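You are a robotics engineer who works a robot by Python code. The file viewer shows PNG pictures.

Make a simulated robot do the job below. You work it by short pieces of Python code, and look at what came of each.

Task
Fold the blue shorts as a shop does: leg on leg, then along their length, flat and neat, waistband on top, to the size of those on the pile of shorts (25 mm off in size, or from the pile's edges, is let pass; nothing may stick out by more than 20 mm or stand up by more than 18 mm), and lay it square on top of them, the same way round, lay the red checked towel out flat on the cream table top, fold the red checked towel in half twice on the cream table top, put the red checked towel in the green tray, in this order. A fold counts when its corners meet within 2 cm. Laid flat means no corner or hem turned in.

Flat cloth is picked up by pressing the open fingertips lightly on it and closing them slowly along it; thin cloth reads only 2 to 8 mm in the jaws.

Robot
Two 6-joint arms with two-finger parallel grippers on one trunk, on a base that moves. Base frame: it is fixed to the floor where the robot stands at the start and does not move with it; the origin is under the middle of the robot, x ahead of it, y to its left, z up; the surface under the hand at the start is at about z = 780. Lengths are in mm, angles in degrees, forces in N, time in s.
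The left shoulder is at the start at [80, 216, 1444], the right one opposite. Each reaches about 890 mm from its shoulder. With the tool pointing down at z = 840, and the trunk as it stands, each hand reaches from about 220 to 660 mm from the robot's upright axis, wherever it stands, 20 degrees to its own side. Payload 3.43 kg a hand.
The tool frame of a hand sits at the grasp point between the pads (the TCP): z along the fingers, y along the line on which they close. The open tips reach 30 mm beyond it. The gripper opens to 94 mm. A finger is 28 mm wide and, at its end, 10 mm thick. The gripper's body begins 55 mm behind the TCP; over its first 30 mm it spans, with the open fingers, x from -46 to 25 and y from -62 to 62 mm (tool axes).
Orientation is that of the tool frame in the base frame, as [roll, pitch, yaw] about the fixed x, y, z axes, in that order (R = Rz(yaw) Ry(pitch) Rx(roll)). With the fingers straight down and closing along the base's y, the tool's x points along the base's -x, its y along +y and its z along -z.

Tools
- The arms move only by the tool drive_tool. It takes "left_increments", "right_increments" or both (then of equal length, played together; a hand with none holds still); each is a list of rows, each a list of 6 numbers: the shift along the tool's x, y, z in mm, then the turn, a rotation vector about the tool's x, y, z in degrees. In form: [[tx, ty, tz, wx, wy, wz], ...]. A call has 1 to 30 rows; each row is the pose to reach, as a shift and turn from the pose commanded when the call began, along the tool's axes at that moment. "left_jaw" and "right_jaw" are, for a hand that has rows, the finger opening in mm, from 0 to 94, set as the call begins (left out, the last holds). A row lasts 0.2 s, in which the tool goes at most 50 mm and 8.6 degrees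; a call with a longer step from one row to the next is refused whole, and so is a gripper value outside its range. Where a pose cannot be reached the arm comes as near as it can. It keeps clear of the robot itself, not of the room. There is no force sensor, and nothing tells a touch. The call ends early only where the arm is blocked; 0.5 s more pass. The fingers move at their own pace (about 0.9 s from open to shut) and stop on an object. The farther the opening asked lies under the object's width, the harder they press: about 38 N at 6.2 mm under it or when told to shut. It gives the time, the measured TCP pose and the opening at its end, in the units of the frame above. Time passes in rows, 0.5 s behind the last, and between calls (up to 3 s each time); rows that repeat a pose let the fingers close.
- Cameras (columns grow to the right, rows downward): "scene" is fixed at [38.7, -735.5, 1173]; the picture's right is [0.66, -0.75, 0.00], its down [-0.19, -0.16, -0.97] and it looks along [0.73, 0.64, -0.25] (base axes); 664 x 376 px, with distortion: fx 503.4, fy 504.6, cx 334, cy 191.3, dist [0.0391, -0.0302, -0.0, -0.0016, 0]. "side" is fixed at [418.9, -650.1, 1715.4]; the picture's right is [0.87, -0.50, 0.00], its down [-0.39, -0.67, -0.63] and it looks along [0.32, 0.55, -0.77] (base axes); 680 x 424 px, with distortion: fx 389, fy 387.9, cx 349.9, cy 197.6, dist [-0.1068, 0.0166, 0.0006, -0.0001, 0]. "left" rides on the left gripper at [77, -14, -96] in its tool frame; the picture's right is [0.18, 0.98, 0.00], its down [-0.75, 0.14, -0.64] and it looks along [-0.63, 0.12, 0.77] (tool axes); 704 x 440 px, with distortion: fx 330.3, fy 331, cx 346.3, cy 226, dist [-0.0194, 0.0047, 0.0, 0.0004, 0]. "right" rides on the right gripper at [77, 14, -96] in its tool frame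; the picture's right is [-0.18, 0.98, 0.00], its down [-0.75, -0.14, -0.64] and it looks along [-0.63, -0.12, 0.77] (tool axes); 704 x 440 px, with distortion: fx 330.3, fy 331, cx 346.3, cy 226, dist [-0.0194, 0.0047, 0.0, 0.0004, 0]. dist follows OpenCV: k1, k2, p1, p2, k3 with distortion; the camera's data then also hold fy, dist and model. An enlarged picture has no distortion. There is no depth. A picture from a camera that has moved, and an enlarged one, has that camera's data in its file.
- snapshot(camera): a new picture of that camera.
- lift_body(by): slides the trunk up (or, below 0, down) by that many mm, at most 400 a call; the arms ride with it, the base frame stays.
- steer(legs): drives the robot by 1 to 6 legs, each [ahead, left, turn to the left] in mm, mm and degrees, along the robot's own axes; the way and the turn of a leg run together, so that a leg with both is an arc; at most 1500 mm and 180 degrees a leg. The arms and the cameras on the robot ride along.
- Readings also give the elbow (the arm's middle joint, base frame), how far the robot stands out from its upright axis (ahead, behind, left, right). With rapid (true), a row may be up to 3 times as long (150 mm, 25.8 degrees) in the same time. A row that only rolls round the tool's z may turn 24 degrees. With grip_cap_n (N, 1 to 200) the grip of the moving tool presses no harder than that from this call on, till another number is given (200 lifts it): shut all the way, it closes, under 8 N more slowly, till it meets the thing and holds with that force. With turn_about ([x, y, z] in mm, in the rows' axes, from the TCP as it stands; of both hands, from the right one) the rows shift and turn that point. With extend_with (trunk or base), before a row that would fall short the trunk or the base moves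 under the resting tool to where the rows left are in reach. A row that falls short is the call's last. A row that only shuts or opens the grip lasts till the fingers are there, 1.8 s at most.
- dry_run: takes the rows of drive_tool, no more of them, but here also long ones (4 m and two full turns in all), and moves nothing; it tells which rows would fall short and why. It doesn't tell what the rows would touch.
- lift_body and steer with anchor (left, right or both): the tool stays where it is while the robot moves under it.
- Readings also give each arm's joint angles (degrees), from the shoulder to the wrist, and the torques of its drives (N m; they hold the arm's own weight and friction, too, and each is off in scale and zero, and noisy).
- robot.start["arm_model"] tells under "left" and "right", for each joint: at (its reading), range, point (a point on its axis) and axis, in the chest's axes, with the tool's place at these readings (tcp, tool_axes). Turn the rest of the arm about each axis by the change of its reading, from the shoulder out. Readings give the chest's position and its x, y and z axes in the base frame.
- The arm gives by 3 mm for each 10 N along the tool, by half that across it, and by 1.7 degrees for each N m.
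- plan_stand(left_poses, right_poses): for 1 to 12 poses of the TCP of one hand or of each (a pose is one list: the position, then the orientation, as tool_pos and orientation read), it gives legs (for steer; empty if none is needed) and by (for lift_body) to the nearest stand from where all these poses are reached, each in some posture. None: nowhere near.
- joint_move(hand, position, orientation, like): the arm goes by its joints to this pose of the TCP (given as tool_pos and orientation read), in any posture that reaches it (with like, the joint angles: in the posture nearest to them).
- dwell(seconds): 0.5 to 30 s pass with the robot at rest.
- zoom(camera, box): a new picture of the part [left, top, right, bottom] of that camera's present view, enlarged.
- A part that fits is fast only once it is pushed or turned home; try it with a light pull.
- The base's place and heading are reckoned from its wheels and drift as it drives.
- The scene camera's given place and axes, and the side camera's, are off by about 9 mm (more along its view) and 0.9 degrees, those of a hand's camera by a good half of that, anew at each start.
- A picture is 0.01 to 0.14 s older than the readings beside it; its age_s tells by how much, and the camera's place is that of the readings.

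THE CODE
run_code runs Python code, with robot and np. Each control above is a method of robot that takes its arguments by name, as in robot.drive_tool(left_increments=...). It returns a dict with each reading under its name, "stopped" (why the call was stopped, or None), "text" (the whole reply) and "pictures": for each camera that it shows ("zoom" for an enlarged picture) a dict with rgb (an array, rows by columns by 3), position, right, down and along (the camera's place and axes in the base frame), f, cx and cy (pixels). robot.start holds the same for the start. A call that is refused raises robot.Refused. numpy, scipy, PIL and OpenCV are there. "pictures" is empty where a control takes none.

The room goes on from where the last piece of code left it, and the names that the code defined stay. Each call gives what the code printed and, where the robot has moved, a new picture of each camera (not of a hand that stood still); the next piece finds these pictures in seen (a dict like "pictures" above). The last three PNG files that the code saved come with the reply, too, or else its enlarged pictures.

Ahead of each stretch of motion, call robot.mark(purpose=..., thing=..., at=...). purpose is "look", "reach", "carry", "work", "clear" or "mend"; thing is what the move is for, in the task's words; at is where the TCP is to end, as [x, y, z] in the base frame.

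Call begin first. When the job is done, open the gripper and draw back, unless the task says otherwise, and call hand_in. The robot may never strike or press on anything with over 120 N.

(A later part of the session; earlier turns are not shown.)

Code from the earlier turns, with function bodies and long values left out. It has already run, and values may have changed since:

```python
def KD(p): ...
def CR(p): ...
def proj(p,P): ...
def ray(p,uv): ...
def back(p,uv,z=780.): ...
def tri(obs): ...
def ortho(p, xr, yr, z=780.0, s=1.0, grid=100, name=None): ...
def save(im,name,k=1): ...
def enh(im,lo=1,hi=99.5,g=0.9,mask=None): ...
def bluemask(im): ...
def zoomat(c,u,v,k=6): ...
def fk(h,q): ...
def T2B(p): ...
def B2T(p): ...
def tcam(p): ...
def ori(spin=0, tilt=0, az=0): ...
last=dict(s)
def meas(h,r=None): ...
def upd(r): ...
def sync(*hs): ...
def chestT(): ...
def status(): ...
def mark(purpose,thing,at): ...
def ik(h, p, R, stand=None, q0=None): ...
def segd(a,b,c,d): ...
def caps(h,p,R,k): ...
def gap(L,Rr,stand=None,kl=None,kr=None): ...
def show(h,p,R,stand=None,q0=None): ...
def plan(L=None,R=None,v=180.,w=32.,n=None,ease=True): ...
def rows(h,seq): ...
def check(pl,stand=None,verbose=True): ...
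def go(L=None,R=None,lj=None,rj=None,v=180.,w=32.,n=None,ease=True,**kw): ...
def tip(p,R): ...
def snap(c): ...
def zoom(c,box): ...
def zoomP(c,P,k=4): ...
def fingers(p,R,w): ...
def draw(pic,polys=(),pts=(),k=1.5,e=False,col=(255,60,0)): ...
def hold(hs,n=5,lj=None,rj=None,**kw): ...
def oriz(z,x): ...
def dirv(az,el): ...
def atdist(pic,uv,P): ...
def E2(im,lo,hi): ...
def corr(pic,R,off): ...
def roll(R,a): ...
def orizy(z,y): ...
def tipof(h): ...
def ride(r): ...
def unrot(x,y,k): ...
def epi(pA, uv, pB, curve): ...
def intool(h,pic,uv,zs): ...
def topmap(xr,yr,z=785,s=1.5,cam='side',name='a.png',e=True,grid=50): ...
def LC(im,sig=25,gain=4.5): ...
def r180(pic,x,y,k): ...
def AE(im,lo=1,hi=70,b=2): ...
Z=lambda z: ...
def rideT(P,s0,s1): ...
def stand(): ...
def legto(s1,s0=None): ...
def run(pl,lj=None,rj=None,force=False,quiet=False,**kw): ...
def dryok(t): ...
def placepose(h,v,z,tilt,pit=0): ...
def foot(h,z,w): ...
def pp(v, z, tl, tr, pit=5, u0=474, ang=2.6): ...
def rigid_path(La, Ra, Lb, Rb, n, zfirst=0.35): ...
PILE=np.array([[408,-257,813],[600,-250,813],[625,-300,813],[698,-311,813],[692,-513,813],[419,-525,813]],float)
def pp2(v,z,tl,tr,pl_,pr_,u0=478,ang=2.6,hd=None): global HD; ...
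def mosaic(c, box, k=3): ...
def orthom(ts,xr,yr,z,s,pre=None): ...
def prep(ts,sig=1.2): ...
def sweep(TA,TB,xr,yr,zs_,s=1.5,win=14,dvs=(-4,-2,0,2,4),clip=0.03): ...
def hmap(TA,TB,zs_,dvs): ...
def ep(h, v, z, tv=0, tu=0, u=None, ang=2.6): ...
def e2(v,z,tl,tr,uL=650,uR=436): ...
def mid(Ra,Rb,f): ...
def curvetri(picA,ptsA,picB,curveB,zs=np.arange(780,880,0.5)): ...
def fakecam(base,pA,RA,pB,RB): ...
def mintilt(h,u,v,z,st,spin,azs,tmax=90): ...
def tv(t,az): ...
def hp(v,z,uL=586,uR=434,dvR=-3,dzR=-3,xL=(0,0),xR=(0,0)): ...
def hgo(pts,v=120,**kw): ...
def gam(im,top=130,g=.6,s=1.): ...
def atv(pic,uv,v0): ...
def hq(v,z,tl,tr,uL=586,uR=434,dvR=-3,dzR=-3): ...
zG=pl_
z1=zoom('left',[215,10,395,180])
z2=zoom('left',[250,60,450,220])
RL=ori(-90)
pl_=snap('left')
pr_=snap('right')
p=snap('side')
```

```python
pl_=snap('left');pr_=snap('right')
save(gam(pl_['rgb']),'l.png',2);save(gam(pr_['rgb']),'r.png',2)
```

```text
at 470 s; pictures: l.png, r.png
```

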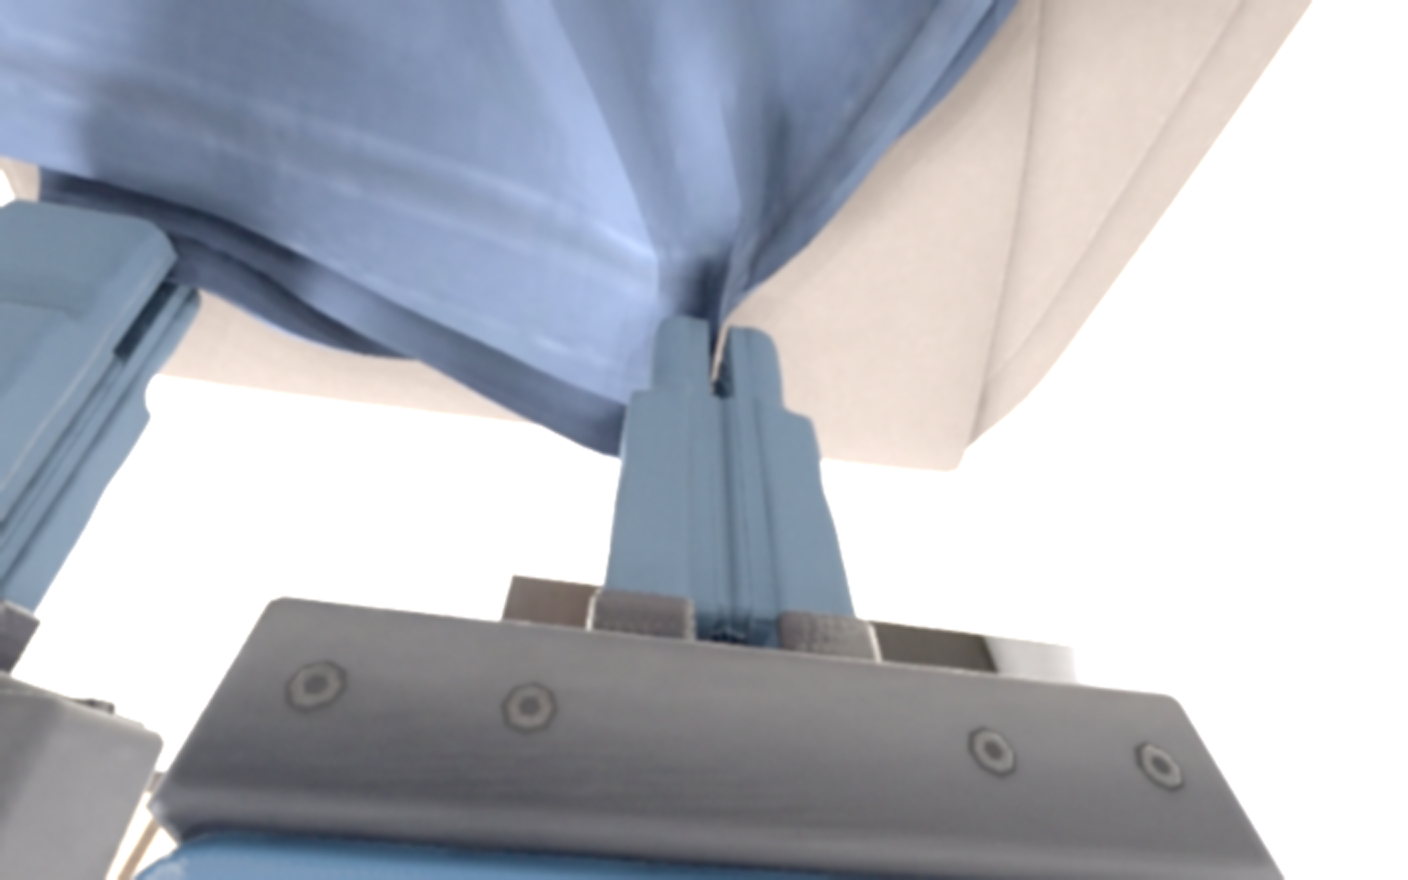

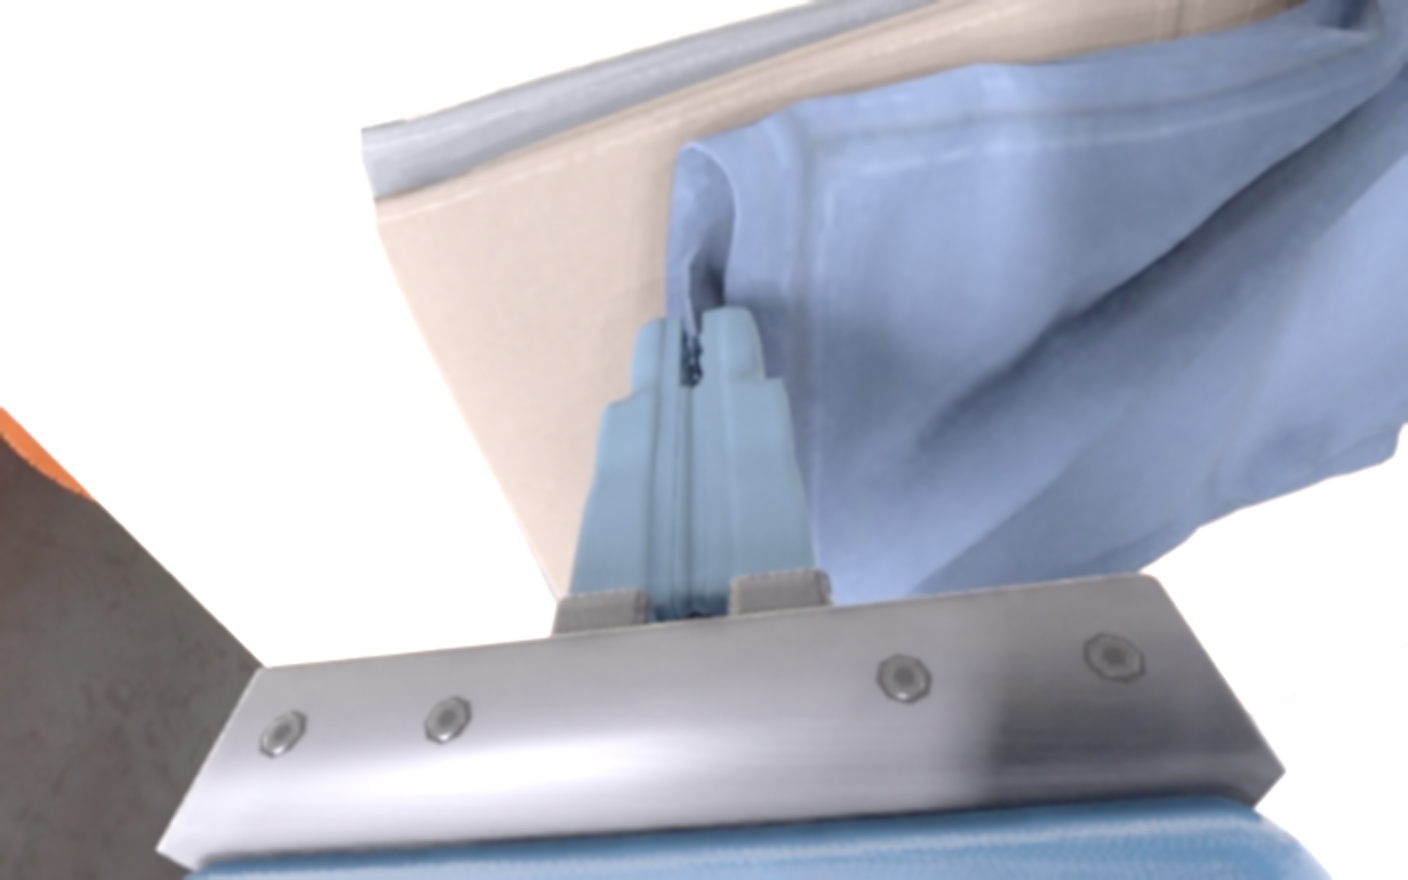

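```python
mark('mend','blue shorts',tip([592,-476,830],ori(-90))[0])
go(L=[tip([593,-476,831],ori(-90))],R=[tip([460,-470,826],ori(0,18,90))],v=60)
pl_=snap('left');pr_=snap('right')
save(gam(pl_['rgb']),'l.png',2);save(gam(pr_['rgb']),'r.png',2)
for sp in (180,-180):
  for tl in ((0,0),(10,180),(10,90),(15,135)):
    L=tip([585,-480,815],ori(sp,*tl));k=ik('left',*L,None,last['left_joint angles']);print(sp,tl,np.round(k['q']),k['margin'],k['D'],gap(L,tip([450,-465,815],ori(0,10,0))))
print(robot.start['arm_model']['left'])
```

```text
left rows 3 margin 33 (j6 row 0) Dmax 660 elbow zmin 1163 dq 4 q end [-23.  34.   0.  43.  -0. -77. -34.]
right rows 3 margin 20 (j6 row 0) Dmax 586 elbow zmin 1105 dq 1 q end [-12.  12.   0.  75.  17. -93. -21.]
arm gap 11 row 0
left [ 592.3 -476.3  860.3] err [-0.7 -0.3 -0.7] ang 0.3 w 3.1 q [-23.4, 34.3, 0.0, 42.5, -0.2, -76.7, -33.6]
right [ 458.3 -480.4  853.5] err [-1.7 -1.1 -1. ] ang 0.3 w 3.1 q [-12.3, 12.0, 0.0, 74.3, 16.9, -92.5, -20.6]
chest [ 111.4 -168.7 1452.2] hdg -32.9 t 471.3 stopped None
180 (0, 0) [ -24.   36.    0.   37.    0.  -73. -123.] 34.59893232469607 668.9658866623419 43.56597061134019
180 (10, 180) [ -21.   43.    0.   23.    8.  -73. -129.] 21.41413061617181 689.7106599254851 76.26162259492253
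180 (10, 90) [ -26.   44.    0.   23.   -5.  -76. -119.] 21.414130616171825 699.0896977359499 36.882733470608684
180 (15, 135) [ -23.   44.    0.   23.    3.  -83. -125.] 21.41413061617181 721.9894657105799 65.06276757370381
-180 (0, 0) [ -24.   36.    0.   37.    0.  -73. -123.] 34.59893232469607 668.9658866623419 43.56597061134019
-180 (10, 180) [ -21.   43.    0.   23.    8.  -73. -129.] 21.41413061617181 689.7106599254851 76.26162259492253
-180 (10, 90) [ -26.   44.    0.   23.   -5.  -76. -119.] 21.414130616171825 699.0896977359499 36.882733470608684
-180 (15, 135) [ -23.   44.    0.   23.    3.  -83. -125.] 21.41413061617181 721.9894657105799 65.06276757370381
{'at': [-5.86, 28.92, 0.0, 82.96, 0.02, -111.87, 5.96], 'range': [[-107.0, 107.0], [-66.0, 124.0], [0.0, 0.0], [2.0, 147.0], [-164.0, 164.0], [-115.0, 115.0], [-172.0, 172.0]], 'point': [[79.6, 215.7, 102.1], [79.6, 215.7, 0.2], [131.9, 210.3, -94.9], [286.3, 194.5, -299.1], [393.8, 183.4, -295.5], [593.1, 163.0, -215.0], [593.2, 162.9, -285.0]], 'axis': [[-0.0003, 0.0, 1.0], [-0.1021, -0.9948, 0.0], [0.0, 0.0, 0.0], [-0.1021, -0.9948, 0.0], [-0.923, 0.0948, -0.373], [-0.1023, -0.9948, 0.0003], [-0.0004, 0.0004, 1.0]], 'slides': [False, False, False, False, False, False, False], 'tcp': [593.2, 162.9, -420.0], 'tool_axes': [[-1.0, -0.0016, -0.0004], [-0.0016, 1.0, -0.0004], [0.0004, -0.0004, -1.0]]}
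at 471 s; pictures: scene, right, left, side, l.png, r.png
```

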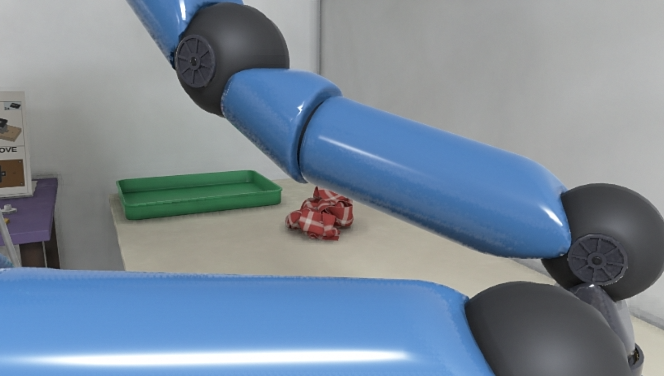

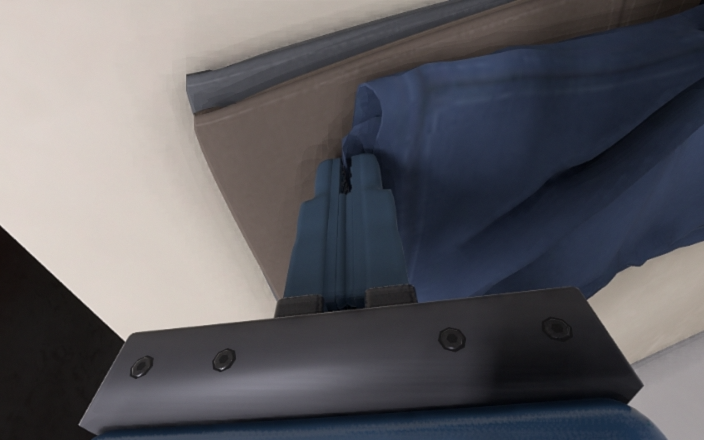

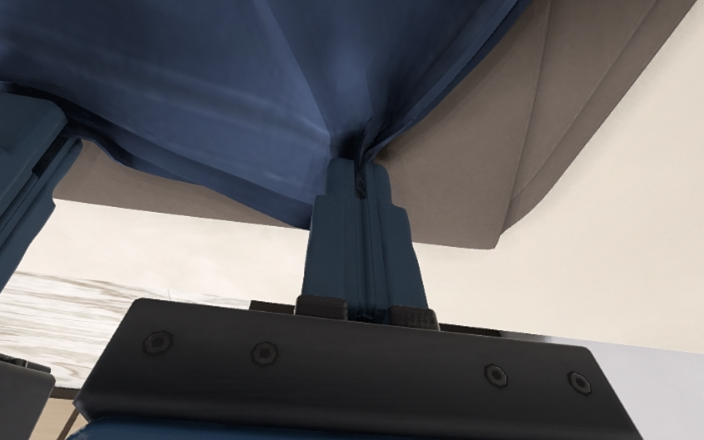

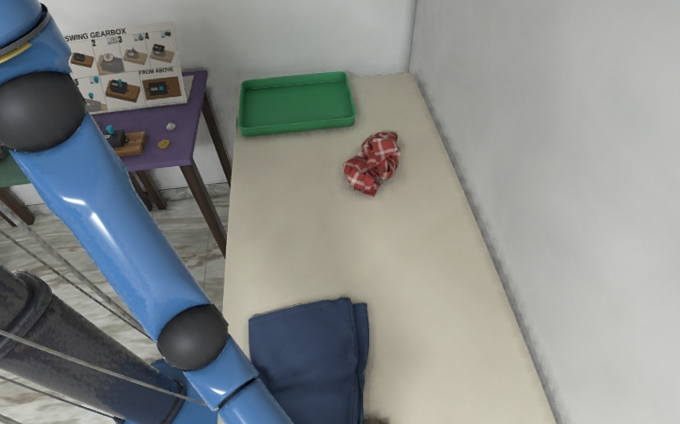

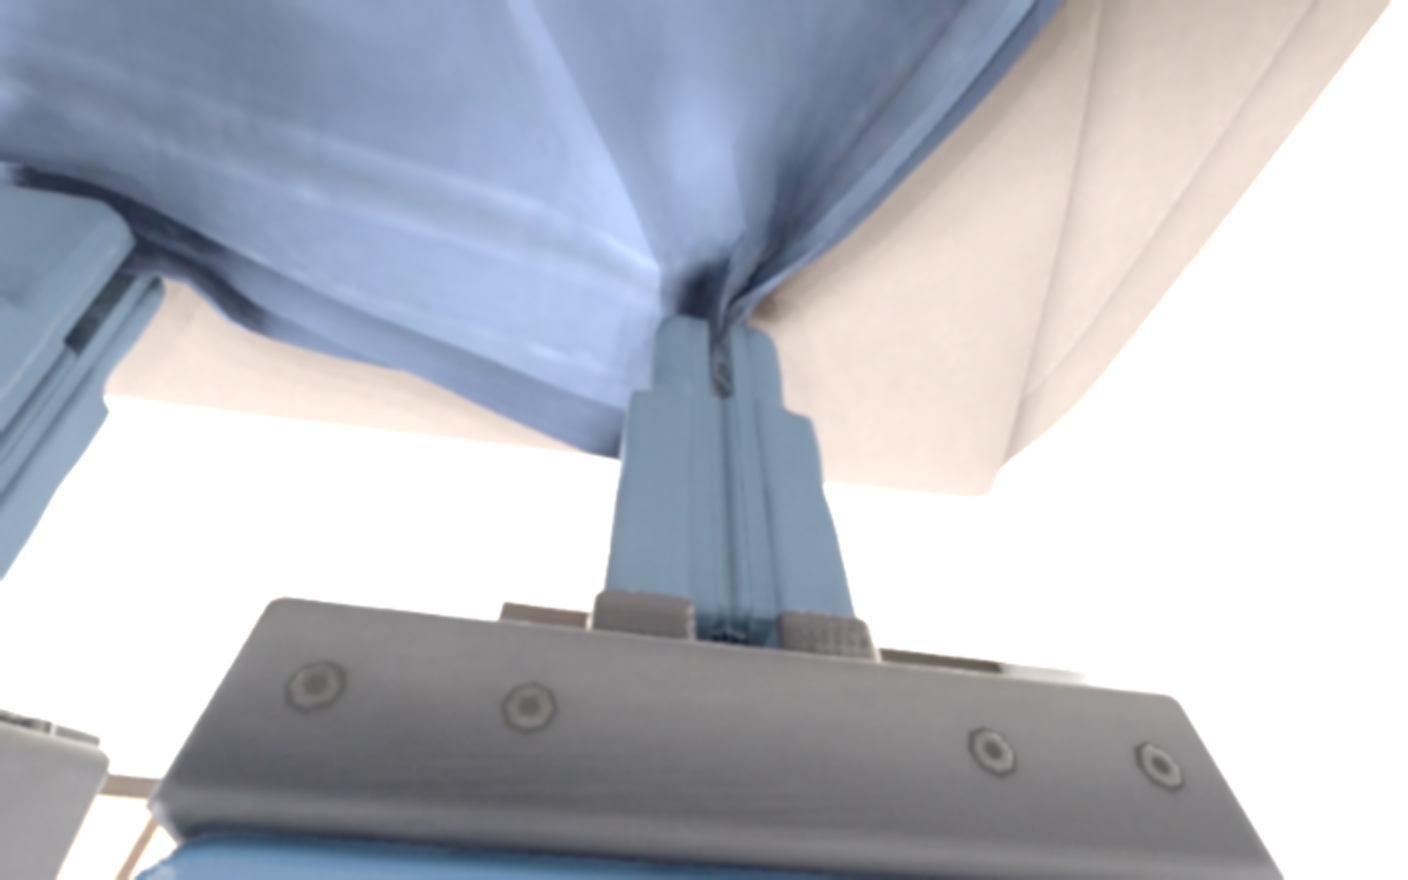

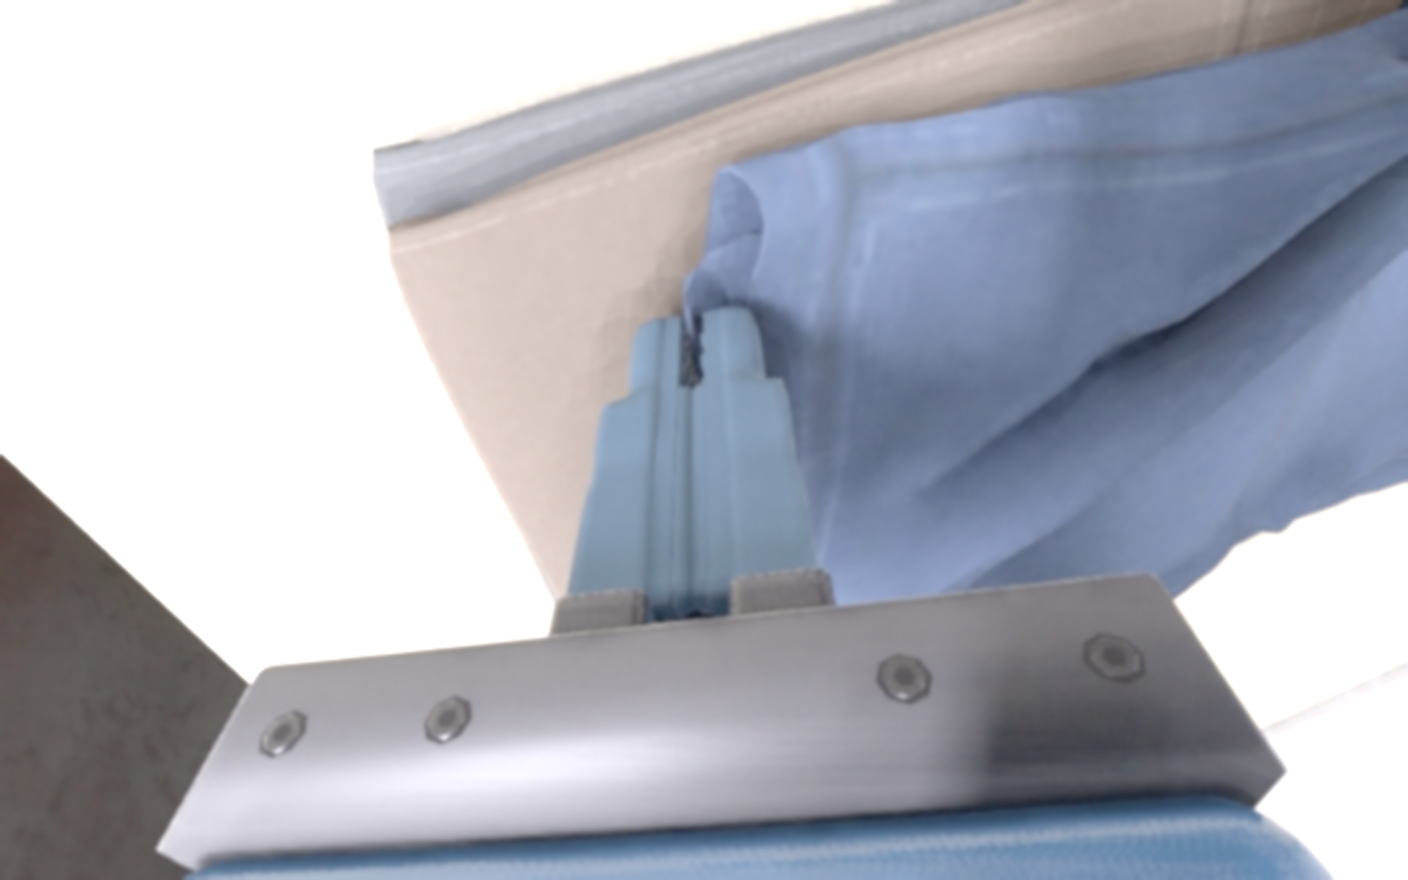

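```python
hold(['left','right'],2,lj=24,rj=24)
mark('reach','blue shorts',tip([592,-485,885],ori(-180))[0])
go(L=[tip([596,-478,868],ori(-90)),tip([594,-485,885],ori(-178))],R=[tip([456,-474,858],ori(0,15,90)),tip([440,-470,880],ori(0,10,90))],v=100,w=40)
pl_=snap('left');pr_=snap('right')
save(gam(pl_['rgb']),'l.png',2);save(gam(pr_['rgb']),'r.png',2)
```

```text
left rows 14 margin 27 (j6 row 13) Dmax 653 elbow zmin 1166 dq 8 q end [ -24.   33.    0.   55.    0.  -88. -121.]
right rows 14 margin 13 (j6 row 11) Dmax 576 elbow zmin 1096 dq 5 q end [ -16.    6.    0.   93.   10. -102.  -15.]
arm gap 14 row 0
left [ 593.7 -485.1  913.7] err [-0.3 -0.1 -1.3] ang 0.2 w 23.9 q [-23.8, 33.1, 0.0, 54.5, -0.1, -87.7, -121.2]
right [ 440.9 -475.9  908.6] err [ 0.9 -0.7 -0.9] ang 0.3 w 24.3 q [-15.6, 6.7, 0.0, 92.2, 9.9, -102.0, -15.6]
chest [ 111.6 -168.7 1452.1] hdg -32.9 t 475.6 stopped None
at 476 s; pictures: scene, right, left, side, l.png, r.png
```

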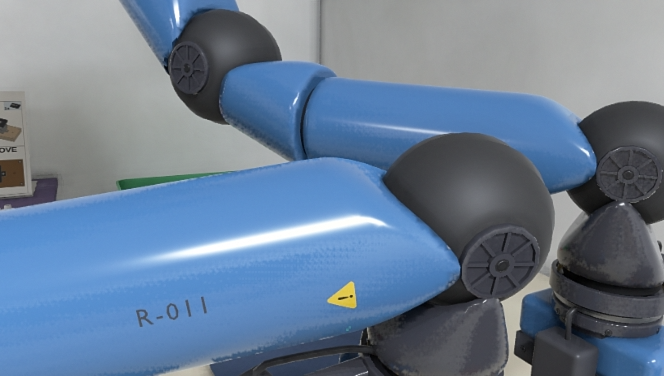

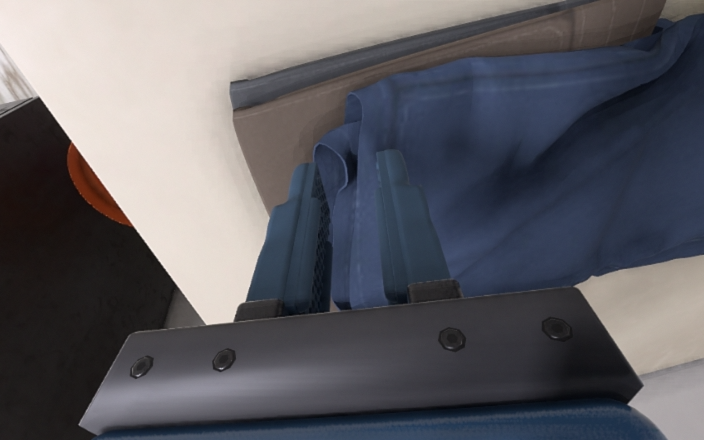

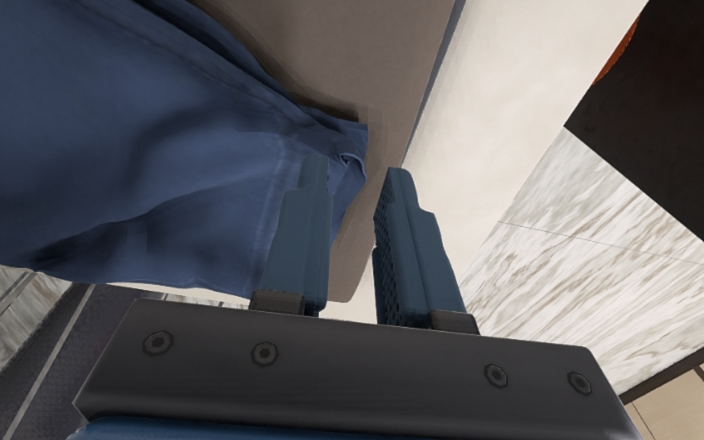

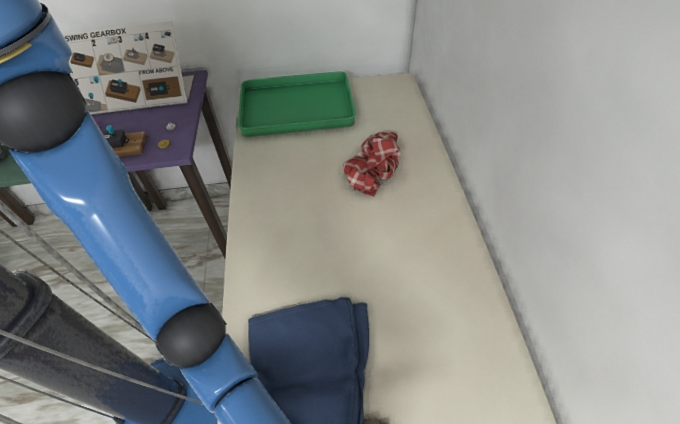

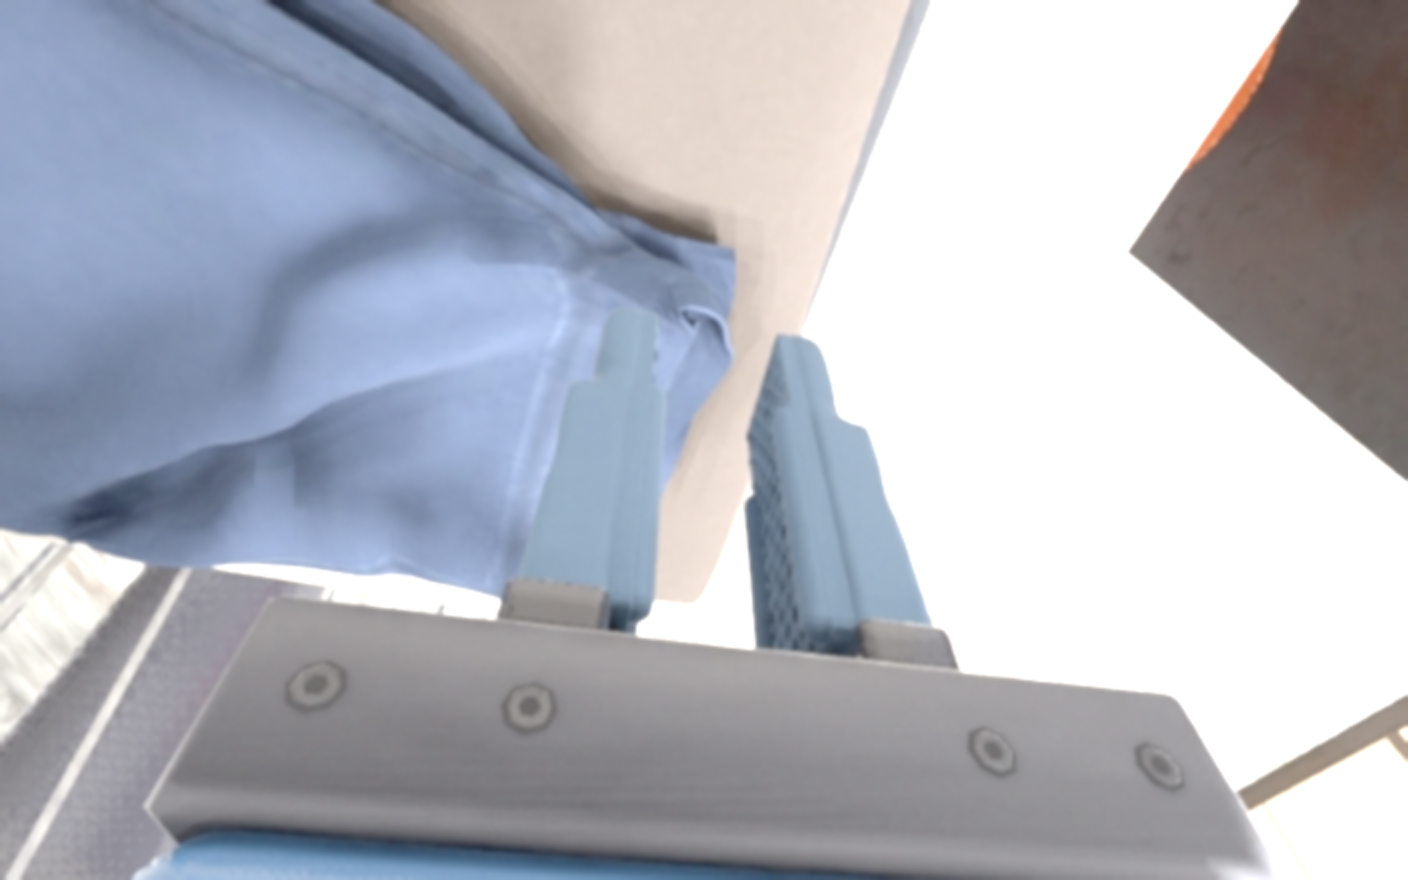

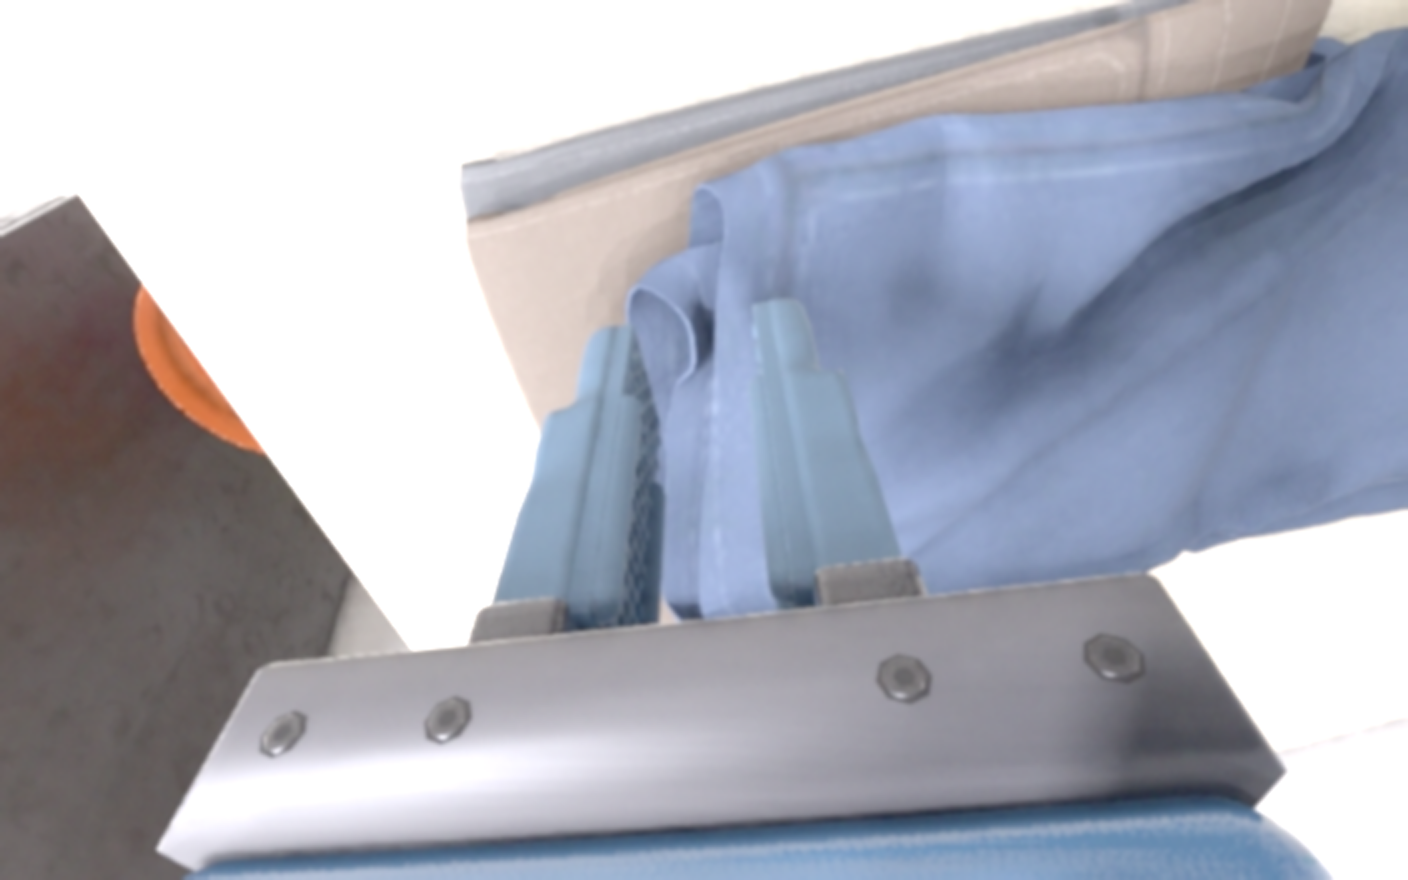

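```python
zl=zoom('left',[250,80,450,205]);zr=zoom('right',[260,60,460,185])
save(gam(zl['rgb']),'l.png',2);save(gam(zr['rgb']),'r.png',2)
for nm,p,pts in(('L',pl_,[(735,248),(720,320),(732,358),(680,455),(595,208)]),('R',pr_,[(700,188),(692,245),(632,292),(718,240),(700,610),(668,600),(940,117),(1250,95)])):
    for x in pts: print(nm,x,[np.round(back(p,np.array(x)/2,z)[:2]).tolist() for z in(815,825,835,845)])
```

```text
L (735, 248) [[591.0, -500.0], [595.0, -498.0], [599.0, -497.0], [603.0, -495.0]]
L (720, 320) [[566.0, -501.0], [571.0, -500.0], [577.0, -498.0], [582.0, -497.0]]
L (732, 358) [[553.0, -509.0], [559.0, -507.0], [565.0, -505.0], [571.0, -503.0]]
L (680, 455) [[507.0, -501.0], [515.0, -499.0], [523.0, -497.0], [531.0, -496.0]]
L (595, 208) [[594.0, -456.0], [598.0, -457.0], [601.0, -458.0], [605.0, -459.0]]
R (700, 188) [[426.0, -455.0], [423.0, -457.0], [420.0, -458.0], [417.0, -459.0]]
R (692, 245) [[442.0, -461.0], [438.0, -462.0], [434.0, -463.0], [430.0, -464.0]]
R (632, 292) [[452.0, -482.0], [448.0, -482.0], [443.0, -482.0], [439.0, -482.0]]
R (718, 240) [[443.0, -453.0], [439.0, -454.0], [435.0, -456.0], [431.0, -457.0]]
R (700, 610) [[612.0, -489.0], [599.0, -489.0], [586.0, -488.0], [573.0, -488.0]]
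R (668, 600) [[599.0, -502.0], [587.0, -501.0], [575.0, -500.0], [563.0, -499.0]]
R (940, 117) [[423.0, -383.0], [420.0, -388.0], [417.0, -393.0], [414.0, -398.0]]
R (1250, 95) [[439.0, -282.0], [435.0, -292.0], [431.0, -303.0], [427.0, -313.0]]
at 476 s; pictures: l.png, r.png
```

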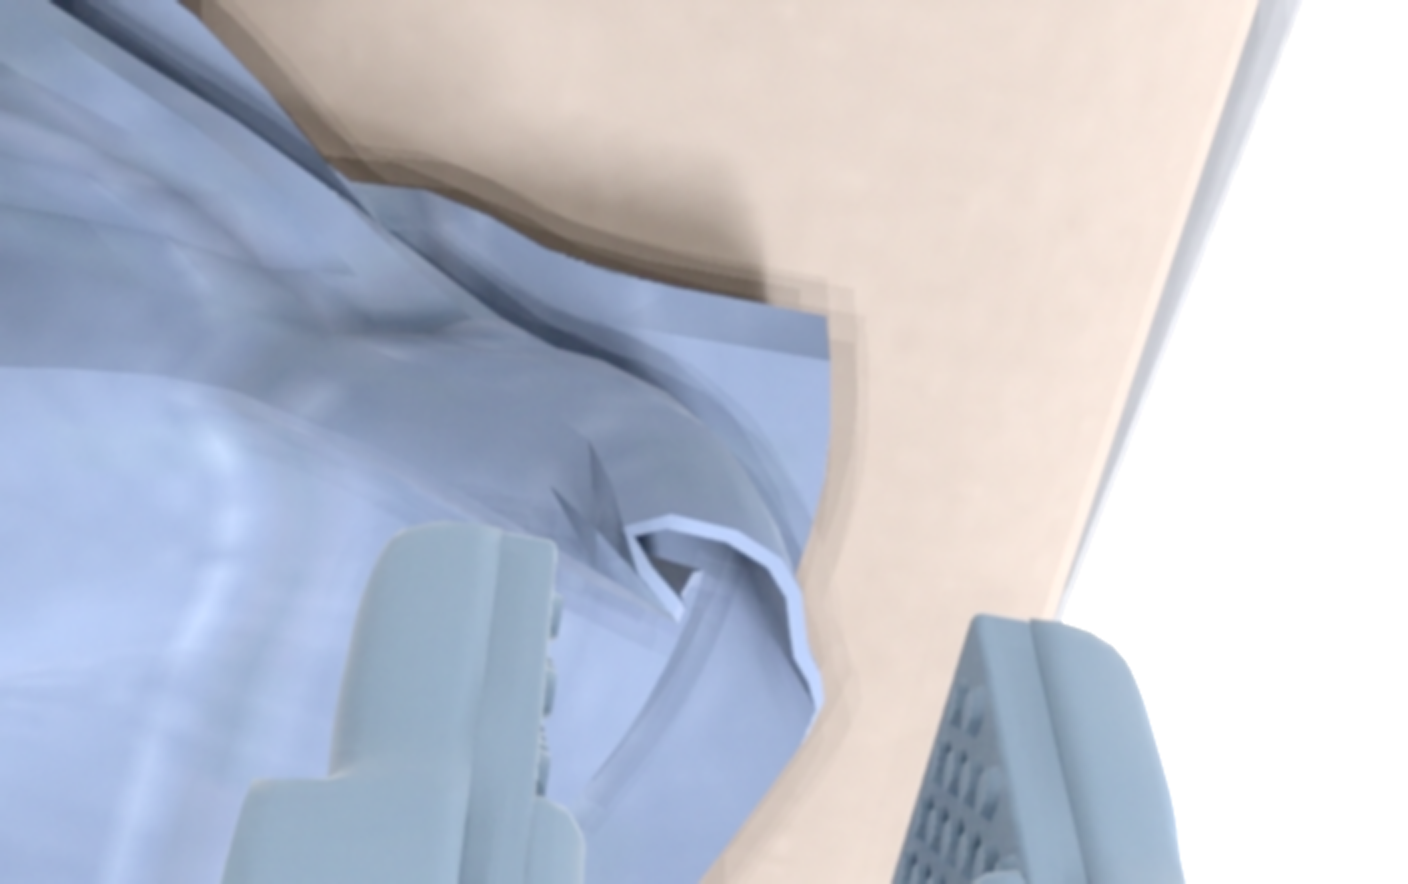

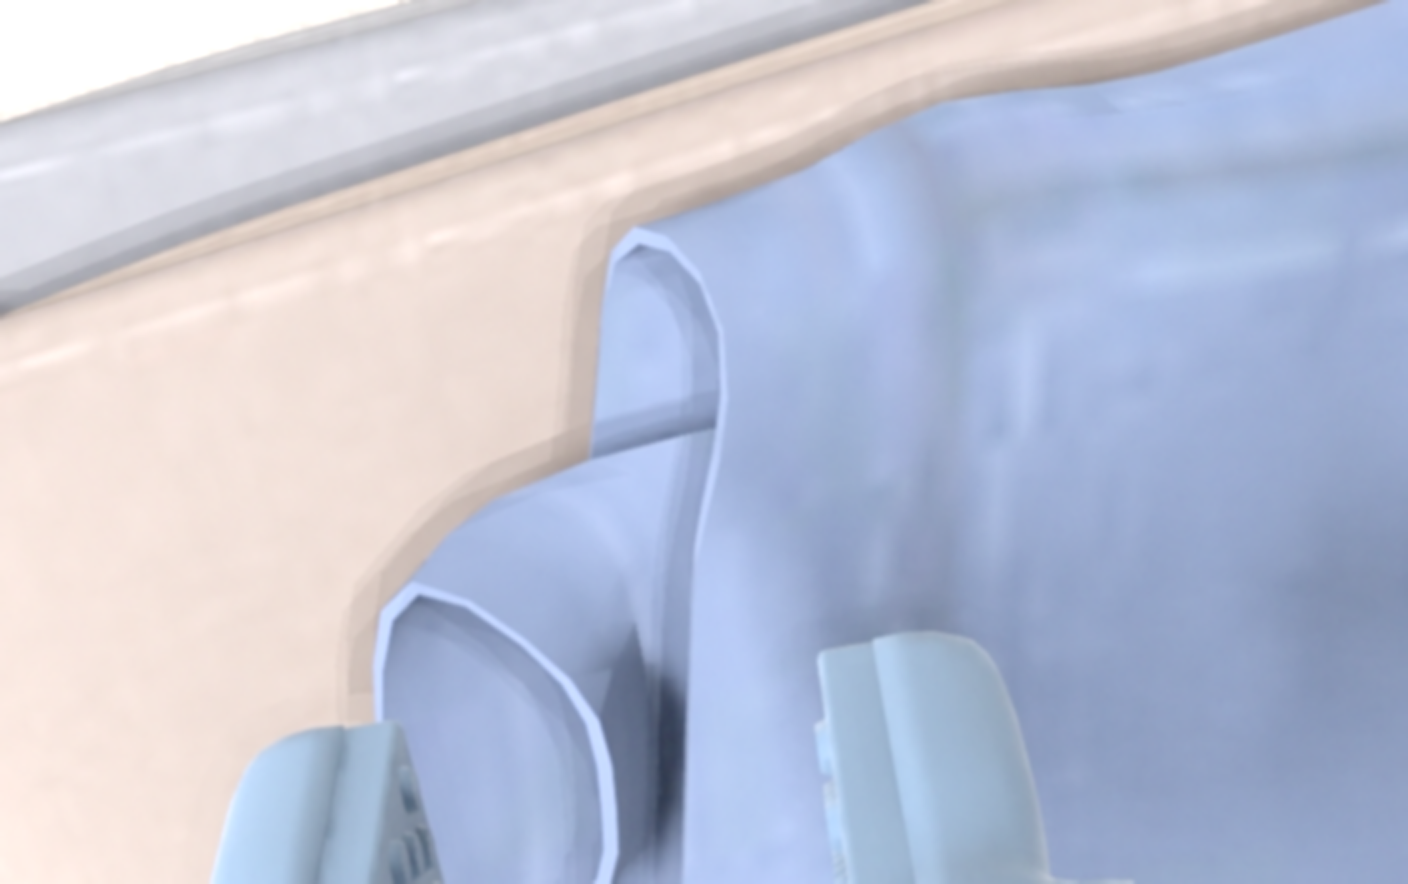

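```python
def edgeF(F,R,w):
    y=R[:,1]*np.sign(R[1,1]);return tip(np.array(F,float)+y*w/2,R)
mark('reach','blue shorts',edgeF([575,-510,813],ori(-178,6,90),50)[0])
RL=ori(-178,6,90)
go(L=[edgeF([577,-510,850],RL,50),edgeF([576,-510,825],RL,50),edgeF([576,-510,818],RL,50),edgeF([576,-510,813],RL,50)],
   R=[edgeF([462,-496,845],ori(0,22,90),42),edgeF([462,-494,817],ori(0,22,90),42),edgeF([462,-476,815],ori(0,20,90),42),edgeF([462,-469,813],ori(0,8,90),42)],lj=50,rj=42,v=70,w=25)
zl=zoom('left',[200,50,520,250]);zr=zoom('right',[200,50,520,250])
save(gam(zl['rgb']),'l.png',1.5);save(gam(zr['rgb']),'r.png',1.5)
```

```text
left rows 10 margin 21 (j4 row 6) Dmax 685 elbow zmin 1170 dq 7 q end [ -27.   43.    0.   23.   -3.  -72. -117.]
right rows 10 margin 13 (j6 row 0) Dmax 596 elbow zmin 1099 dq 6 q end [-21.   9.   0.  78.   8. -89. -13.]
arm gap -11 row 9
Traceback (most recent call last):
  File "code233", line 5, in <module>
    go(L=[edgeF([577,-510,850],RL,50),edgeF([576,-510,825],RL,50),edgeF([576,-510,818],RL,50),edgeF([576,-510,813],RL,50)],
    ~~^^^^^^^^^^^^^^^^^^^^^^^^^^^^^^^^^^^^^^^^^^^^^^^^^^^^^^^^^^^^^^^^^^^^^^^^^^^^^^^^^^^^^^^^^^^^^^^^^^^^^^^^^^^^^^^^^^^^^
  File "code10", line 106, in go
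    return run(plan(L,R,v,w,n,ease),lj,rj,**kw)
  File "code121", line 3, in run
    if not ok and not force: raise RuntimeError('plan fails check')
                             ^^^^^^^^^^^^^^^^^^^^^^^^^^^^^^^^^^^^^^
RuntimeError: plan fails check
at 476 s; pictures: none, as the robot has not moved
```

```python
from scipy.optimize import minimize
def oxy(sp,a): return ori(sp,np.hypot(*a),np.degrees(np.arctan2(a[1],a[0])))
def solve2(PL,PR,st,spL=-178,spR=0,pref=((0,0),(0,0)),x0=None,g0=12,wt=(1,1,1,1)):
    def ev(x):
        L=tip(PL,oxy(spL,x[:2]));R_=tip(PR,oxy(spR,x[2:]))
        kl=ik('left',*L,st,[-24,33,0,54,0,-88,-121]);kr=ik('right',*R_,st,[-15,7,0,92,10,-102,-15])
        return kl,kr,gap(L,R_,kl=kl,kr=kr)
    def f(x):
        kl,kr,g=ev(x)
        c=np.sum(np.array(wt)*(x-np.ravel(pref))**2)/100
        for k in(kl,kr): c+=max(0,6-k['margin'])**2+max(0,k['D']-670)**2/4+max(0,-50-k['q'][0])**2
        return c+max(0,g0-g)**2/2
    r=minimize(f,np.array(x0 if x0 is not None else [-5,0,8,0.]),method='Nelder-Mead',options=dict(xatol=.3,fatol=.02,initial_simplex=np.array(x0 if x0 is not None else [-5,0,8,0.])+np.vstack([np.zeros(4),np.eye(4)*6]),maxfev=400))
    kl,kr,g=ev(r.x);return r.x,r.fun,kl,kr,g
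WP=[((576,-485,813),(462,-448,813)),((582,-500,950),(462,-490,950)),((585,-585,1080),(462,-585,1080)),((585,-450,1030),(455,-450,1030)),((582,-270,835),(450,-272,835))]
for st in (stand(),(112,-220,1500,-33),(80,-220,1500,-28),(130,-220,1480,-25),(60,-220,1500,-20)):
    print(np.round(st))
    for PL,PR in WP:
        x,c,kl,kr,g=solve2(PL,PR,st);print('  ',np.round(x),round(c,1),'L',np.round(kl['q']),round(kl['D']),'R',np.round(kr['q']),round(g))
```

```text
[ 112. -169. 1452.  -33.]
   [-4. -2.  4.  1.] 0.4 L [ -23.   36.    0.   36.    5.  -72. -123.] 670 R [-24.   6.   0.  82.   2. -84.  -9.] 12
   [-1. -1.  3.  1.] 0.1 L [ -25.   33.    0.   66.    2.  -99. -120.] 611 R [ -19.    9.    0.  103.    1. -109.  -14.] 12
   [  0.   0.  22. -10.] 6.2 L [ -30.   52.    0.   54.   -0. -106. -116.] 640 R [  -7.    9.    0.  125.    0. -109.  -26.] 63
   [  7. -10.  18.  -3.] 4.6 L [ -22.   22.    0.   99.    0. -109. -123.] 501 R [ -25.    2.    0.  125.   -0. -109.   -8.] 48
   [-2. -3.  3.  4.] 0.3 L [  -5.    3.    0.   90.    3.  -93. -140.] 535 R [-49.   6.   0.  86.   3. -88.  16.] 12
[ 112 -220 1500  -33]
   [-4. -2.  4.  0.] 0.4 L [ -20.   31.    0.   36.    5.  -68. -127.] 670 R [-32.   7.   0.  72.   0. -75.  -1.] 12
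   [-2. -1.  3.  2.] 0.2 L [ -21.   25.    0.   71.    3.  -96. -123.] 597 R [ -25.    6.    0.   98.    2. -101.   -7.] 12
   [-0.  0. 16. -6.] 3.1 L [ -27.   41.    0.   67.   -0. -108. -118.] 609 R [ -14.    6.    0.  120.   -0. -109.  -19.] 47
   [ 3. -5. 10.  0.] 1.3 L [ -19.   17.    0.   98.    0. -109. -126.] 503 R [ -32.    3.    0.  116.    0. -109.   -1.] 30
   [-1. -1. -2. 12.] 1.6 L [   1.   -1.    0.   85.    1.  -85. -146.] 551 R [-50.  12.   0.  69.  12. -79.  15.] 12
[  80 -220 1500  -28]
   [ 4. -9.  7.  5.] 1.7 L [ -23.   31.    0.   36.    3.  -57. -128.] 670 R [-25.   7.   0.  72.   5. -71.  -4.] 12
   [-1. -2.  3.  2.] 0.2 L [ -24.   32.    0.   60.    2.  -91. -126.] 627 R [ -21.    8.    0.   96.    3. -100.   -7.] 12
   [-0. -0. 16. -6.] 2.9 L [ -29.   49.    0.   52.    0. -101. -121.] 643 R [ -10.    8.    0.  118.   -0. -109.  -18.] 43
   [-0. -2.  9. -1.] 0.9 L [ -20.   26.    0.   84.    1. -109. -129.] 556 R [ -28.    5.    0.  113.   -1. -109.   -0.] 26
   [-3. -4.  4.  6.] 0.7 L [  -1.    7.    0.   76.    5.  -84. -150.] 581 R [-50.  11.   0.  70.   4. -76.  21.] 12
[ 130 -220 1480  -25]
   [-1. -1.  6.  4.] 0.5 L [ -31.   33.    0.   36.    1.  -69. -122.] 670 R [-22.  -3.   0.  87.   4. -79.  -3.] 12
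   [-2. -1.  2.  2.] 0.2 L [ -31.   29.    0.   68.    3.  -97. -122.] 605 R [ -17.   -1.    0.  110.    2. -107.   -7.] 12
   [-2. -1. 20. -8.] 4.9 L [ -35.   46.    0.   61.    2. -107. -117.] 624 R [  -4.   -2.    0.  133.   -0. -109.  -21.] 64
   [ 5. -6. 14. -0.] 2.6 L [ -28.   20.    0.   97.   -0. -109. -125.] 505 R [ -25.   -6.    0.  129.   -1. -109.   -0.] 41
   [-2. -3.  3.  6.] 0.5 L [  -9.    1.    0.   87.    3.  -88. -144.] 545 R [-50.   2.   0.  86.   4. -83.  25.] 12
[  60 -220 1500  -20]
   [ 13. -22.  11.   3.] 8.0 L [ -28.   28.    0.   35.    8.  -38. -135.] 671 R [-18.   2.   0.  77.   3. -69.  -3.] 12
   [-1. -1.  3.  4.] 0.3 L [ -30.   44.    0.   38.    2.  -82. -128.] 668 R [ -12.    6.    0.   98.    5. -101.   -7.] 12
   [ 2. -3. 17. -5.] 3.3 L [ -35.   57.    0.   36.    0.  -89. -123.] 670 R [  -1.    6.    0.  121.    0. -109.  -19.] 41
   [ 0.  0. 10. -0.] 1.0 L [ -27.   35.    0.   69.   -0. -104. -131.] 602 R [ -20.    3.    0.  116.   -0. -109.    0.] 20
   [-3. -3.  4.  5.] 0.6 L [  -9.   16.    0.   64.    5.  -81. -150.] 617 R [-43.   9.   0.  73.   4. -77.  22.] 12
at 476 s; pictures: none, as the robot has not moved
```

```python
mark('reach','blue shorts',edgeF([575,-510,813],oxy(-178,[-6,5]),50)[0])
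ride(robot.lift_body(by=-30));sync();status()
RL=oxy(-178,[-6,5])
go(L=[edgeF([578,-510,838],oxy(-178,[-3,3]),50),edgeF([577,-510,825],RL,50),edgeF([577,-510,818],RL,50),edgeF([577,-510,814],RL,50)],
   R=[edgeF([456,-496,838],oxy(0,[4,19]),42),edgeF([460,-494,818],oxy(0,[7,22]),42),edgeF([461,-476,816],oxy(0,[7,20]),42),edgeF([461,-469,814],oxy(0,[7,8]),42)],lj=50,rj=42,v=70,w=25)
zl=zoom('left',[200,50,520,250]);zr=zoom('right',[200,50,520,250])
save(gam(zl['rgb']),'l.png',1.5);save(gam(zr['rgb']),'r.png',1.5)
```

```text
left [ 592.8 -485.8  884.2] err [0. 0. 0.] ang 0.0 w 23.9 q [-23.8, 33.1, 0.0, 54.2, -0.1, -87.4, -121.0]
right [ 439.1 -475.6  878.3] err [0. 0. 0.] ang 0.0 w 24.3 q [-15.6, 6.7, 0.0, 92.0, 9.9, -101.8, -15.7]
chest [ 111.  -169.1 1424.4] hdg -32.9 t 476.6 stopped None
left rows 9 margin 26 (j4 row 8) Dmax 678 elbow zmin 1142 dq 9 q end [ -24.   43.    0.   28.    2.  -79. -121.]
right rows 9 margin 14 (j6 row 0) Dmax 559 elbow zmin 1066 dq 4 q end [-20.   4.   0.  89.   9. -88. -13.]
arm gap 34 row 8
left [ 578.9 -487.5  847.3] err [-0.5  0.3  1.3] ang 0.1 w 50.2 q [-24.3, 43.3, 0.0, 28.3, 2.2, -79.0, -121.5]
right [ 456.8 -451.7  847.2] err [-0.4  0.7  0.8] ang 0.4 w 32.6 q [-19.7, 4.1, 0.0, 89.5, 9.4, -88.2, -13.1]
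chest [ 110.6 -168.9 1424.1] hdg -32.9 t 479.4 stopped None
at 480 s; pictures: scene, right, left, side, l.png, r.png
```

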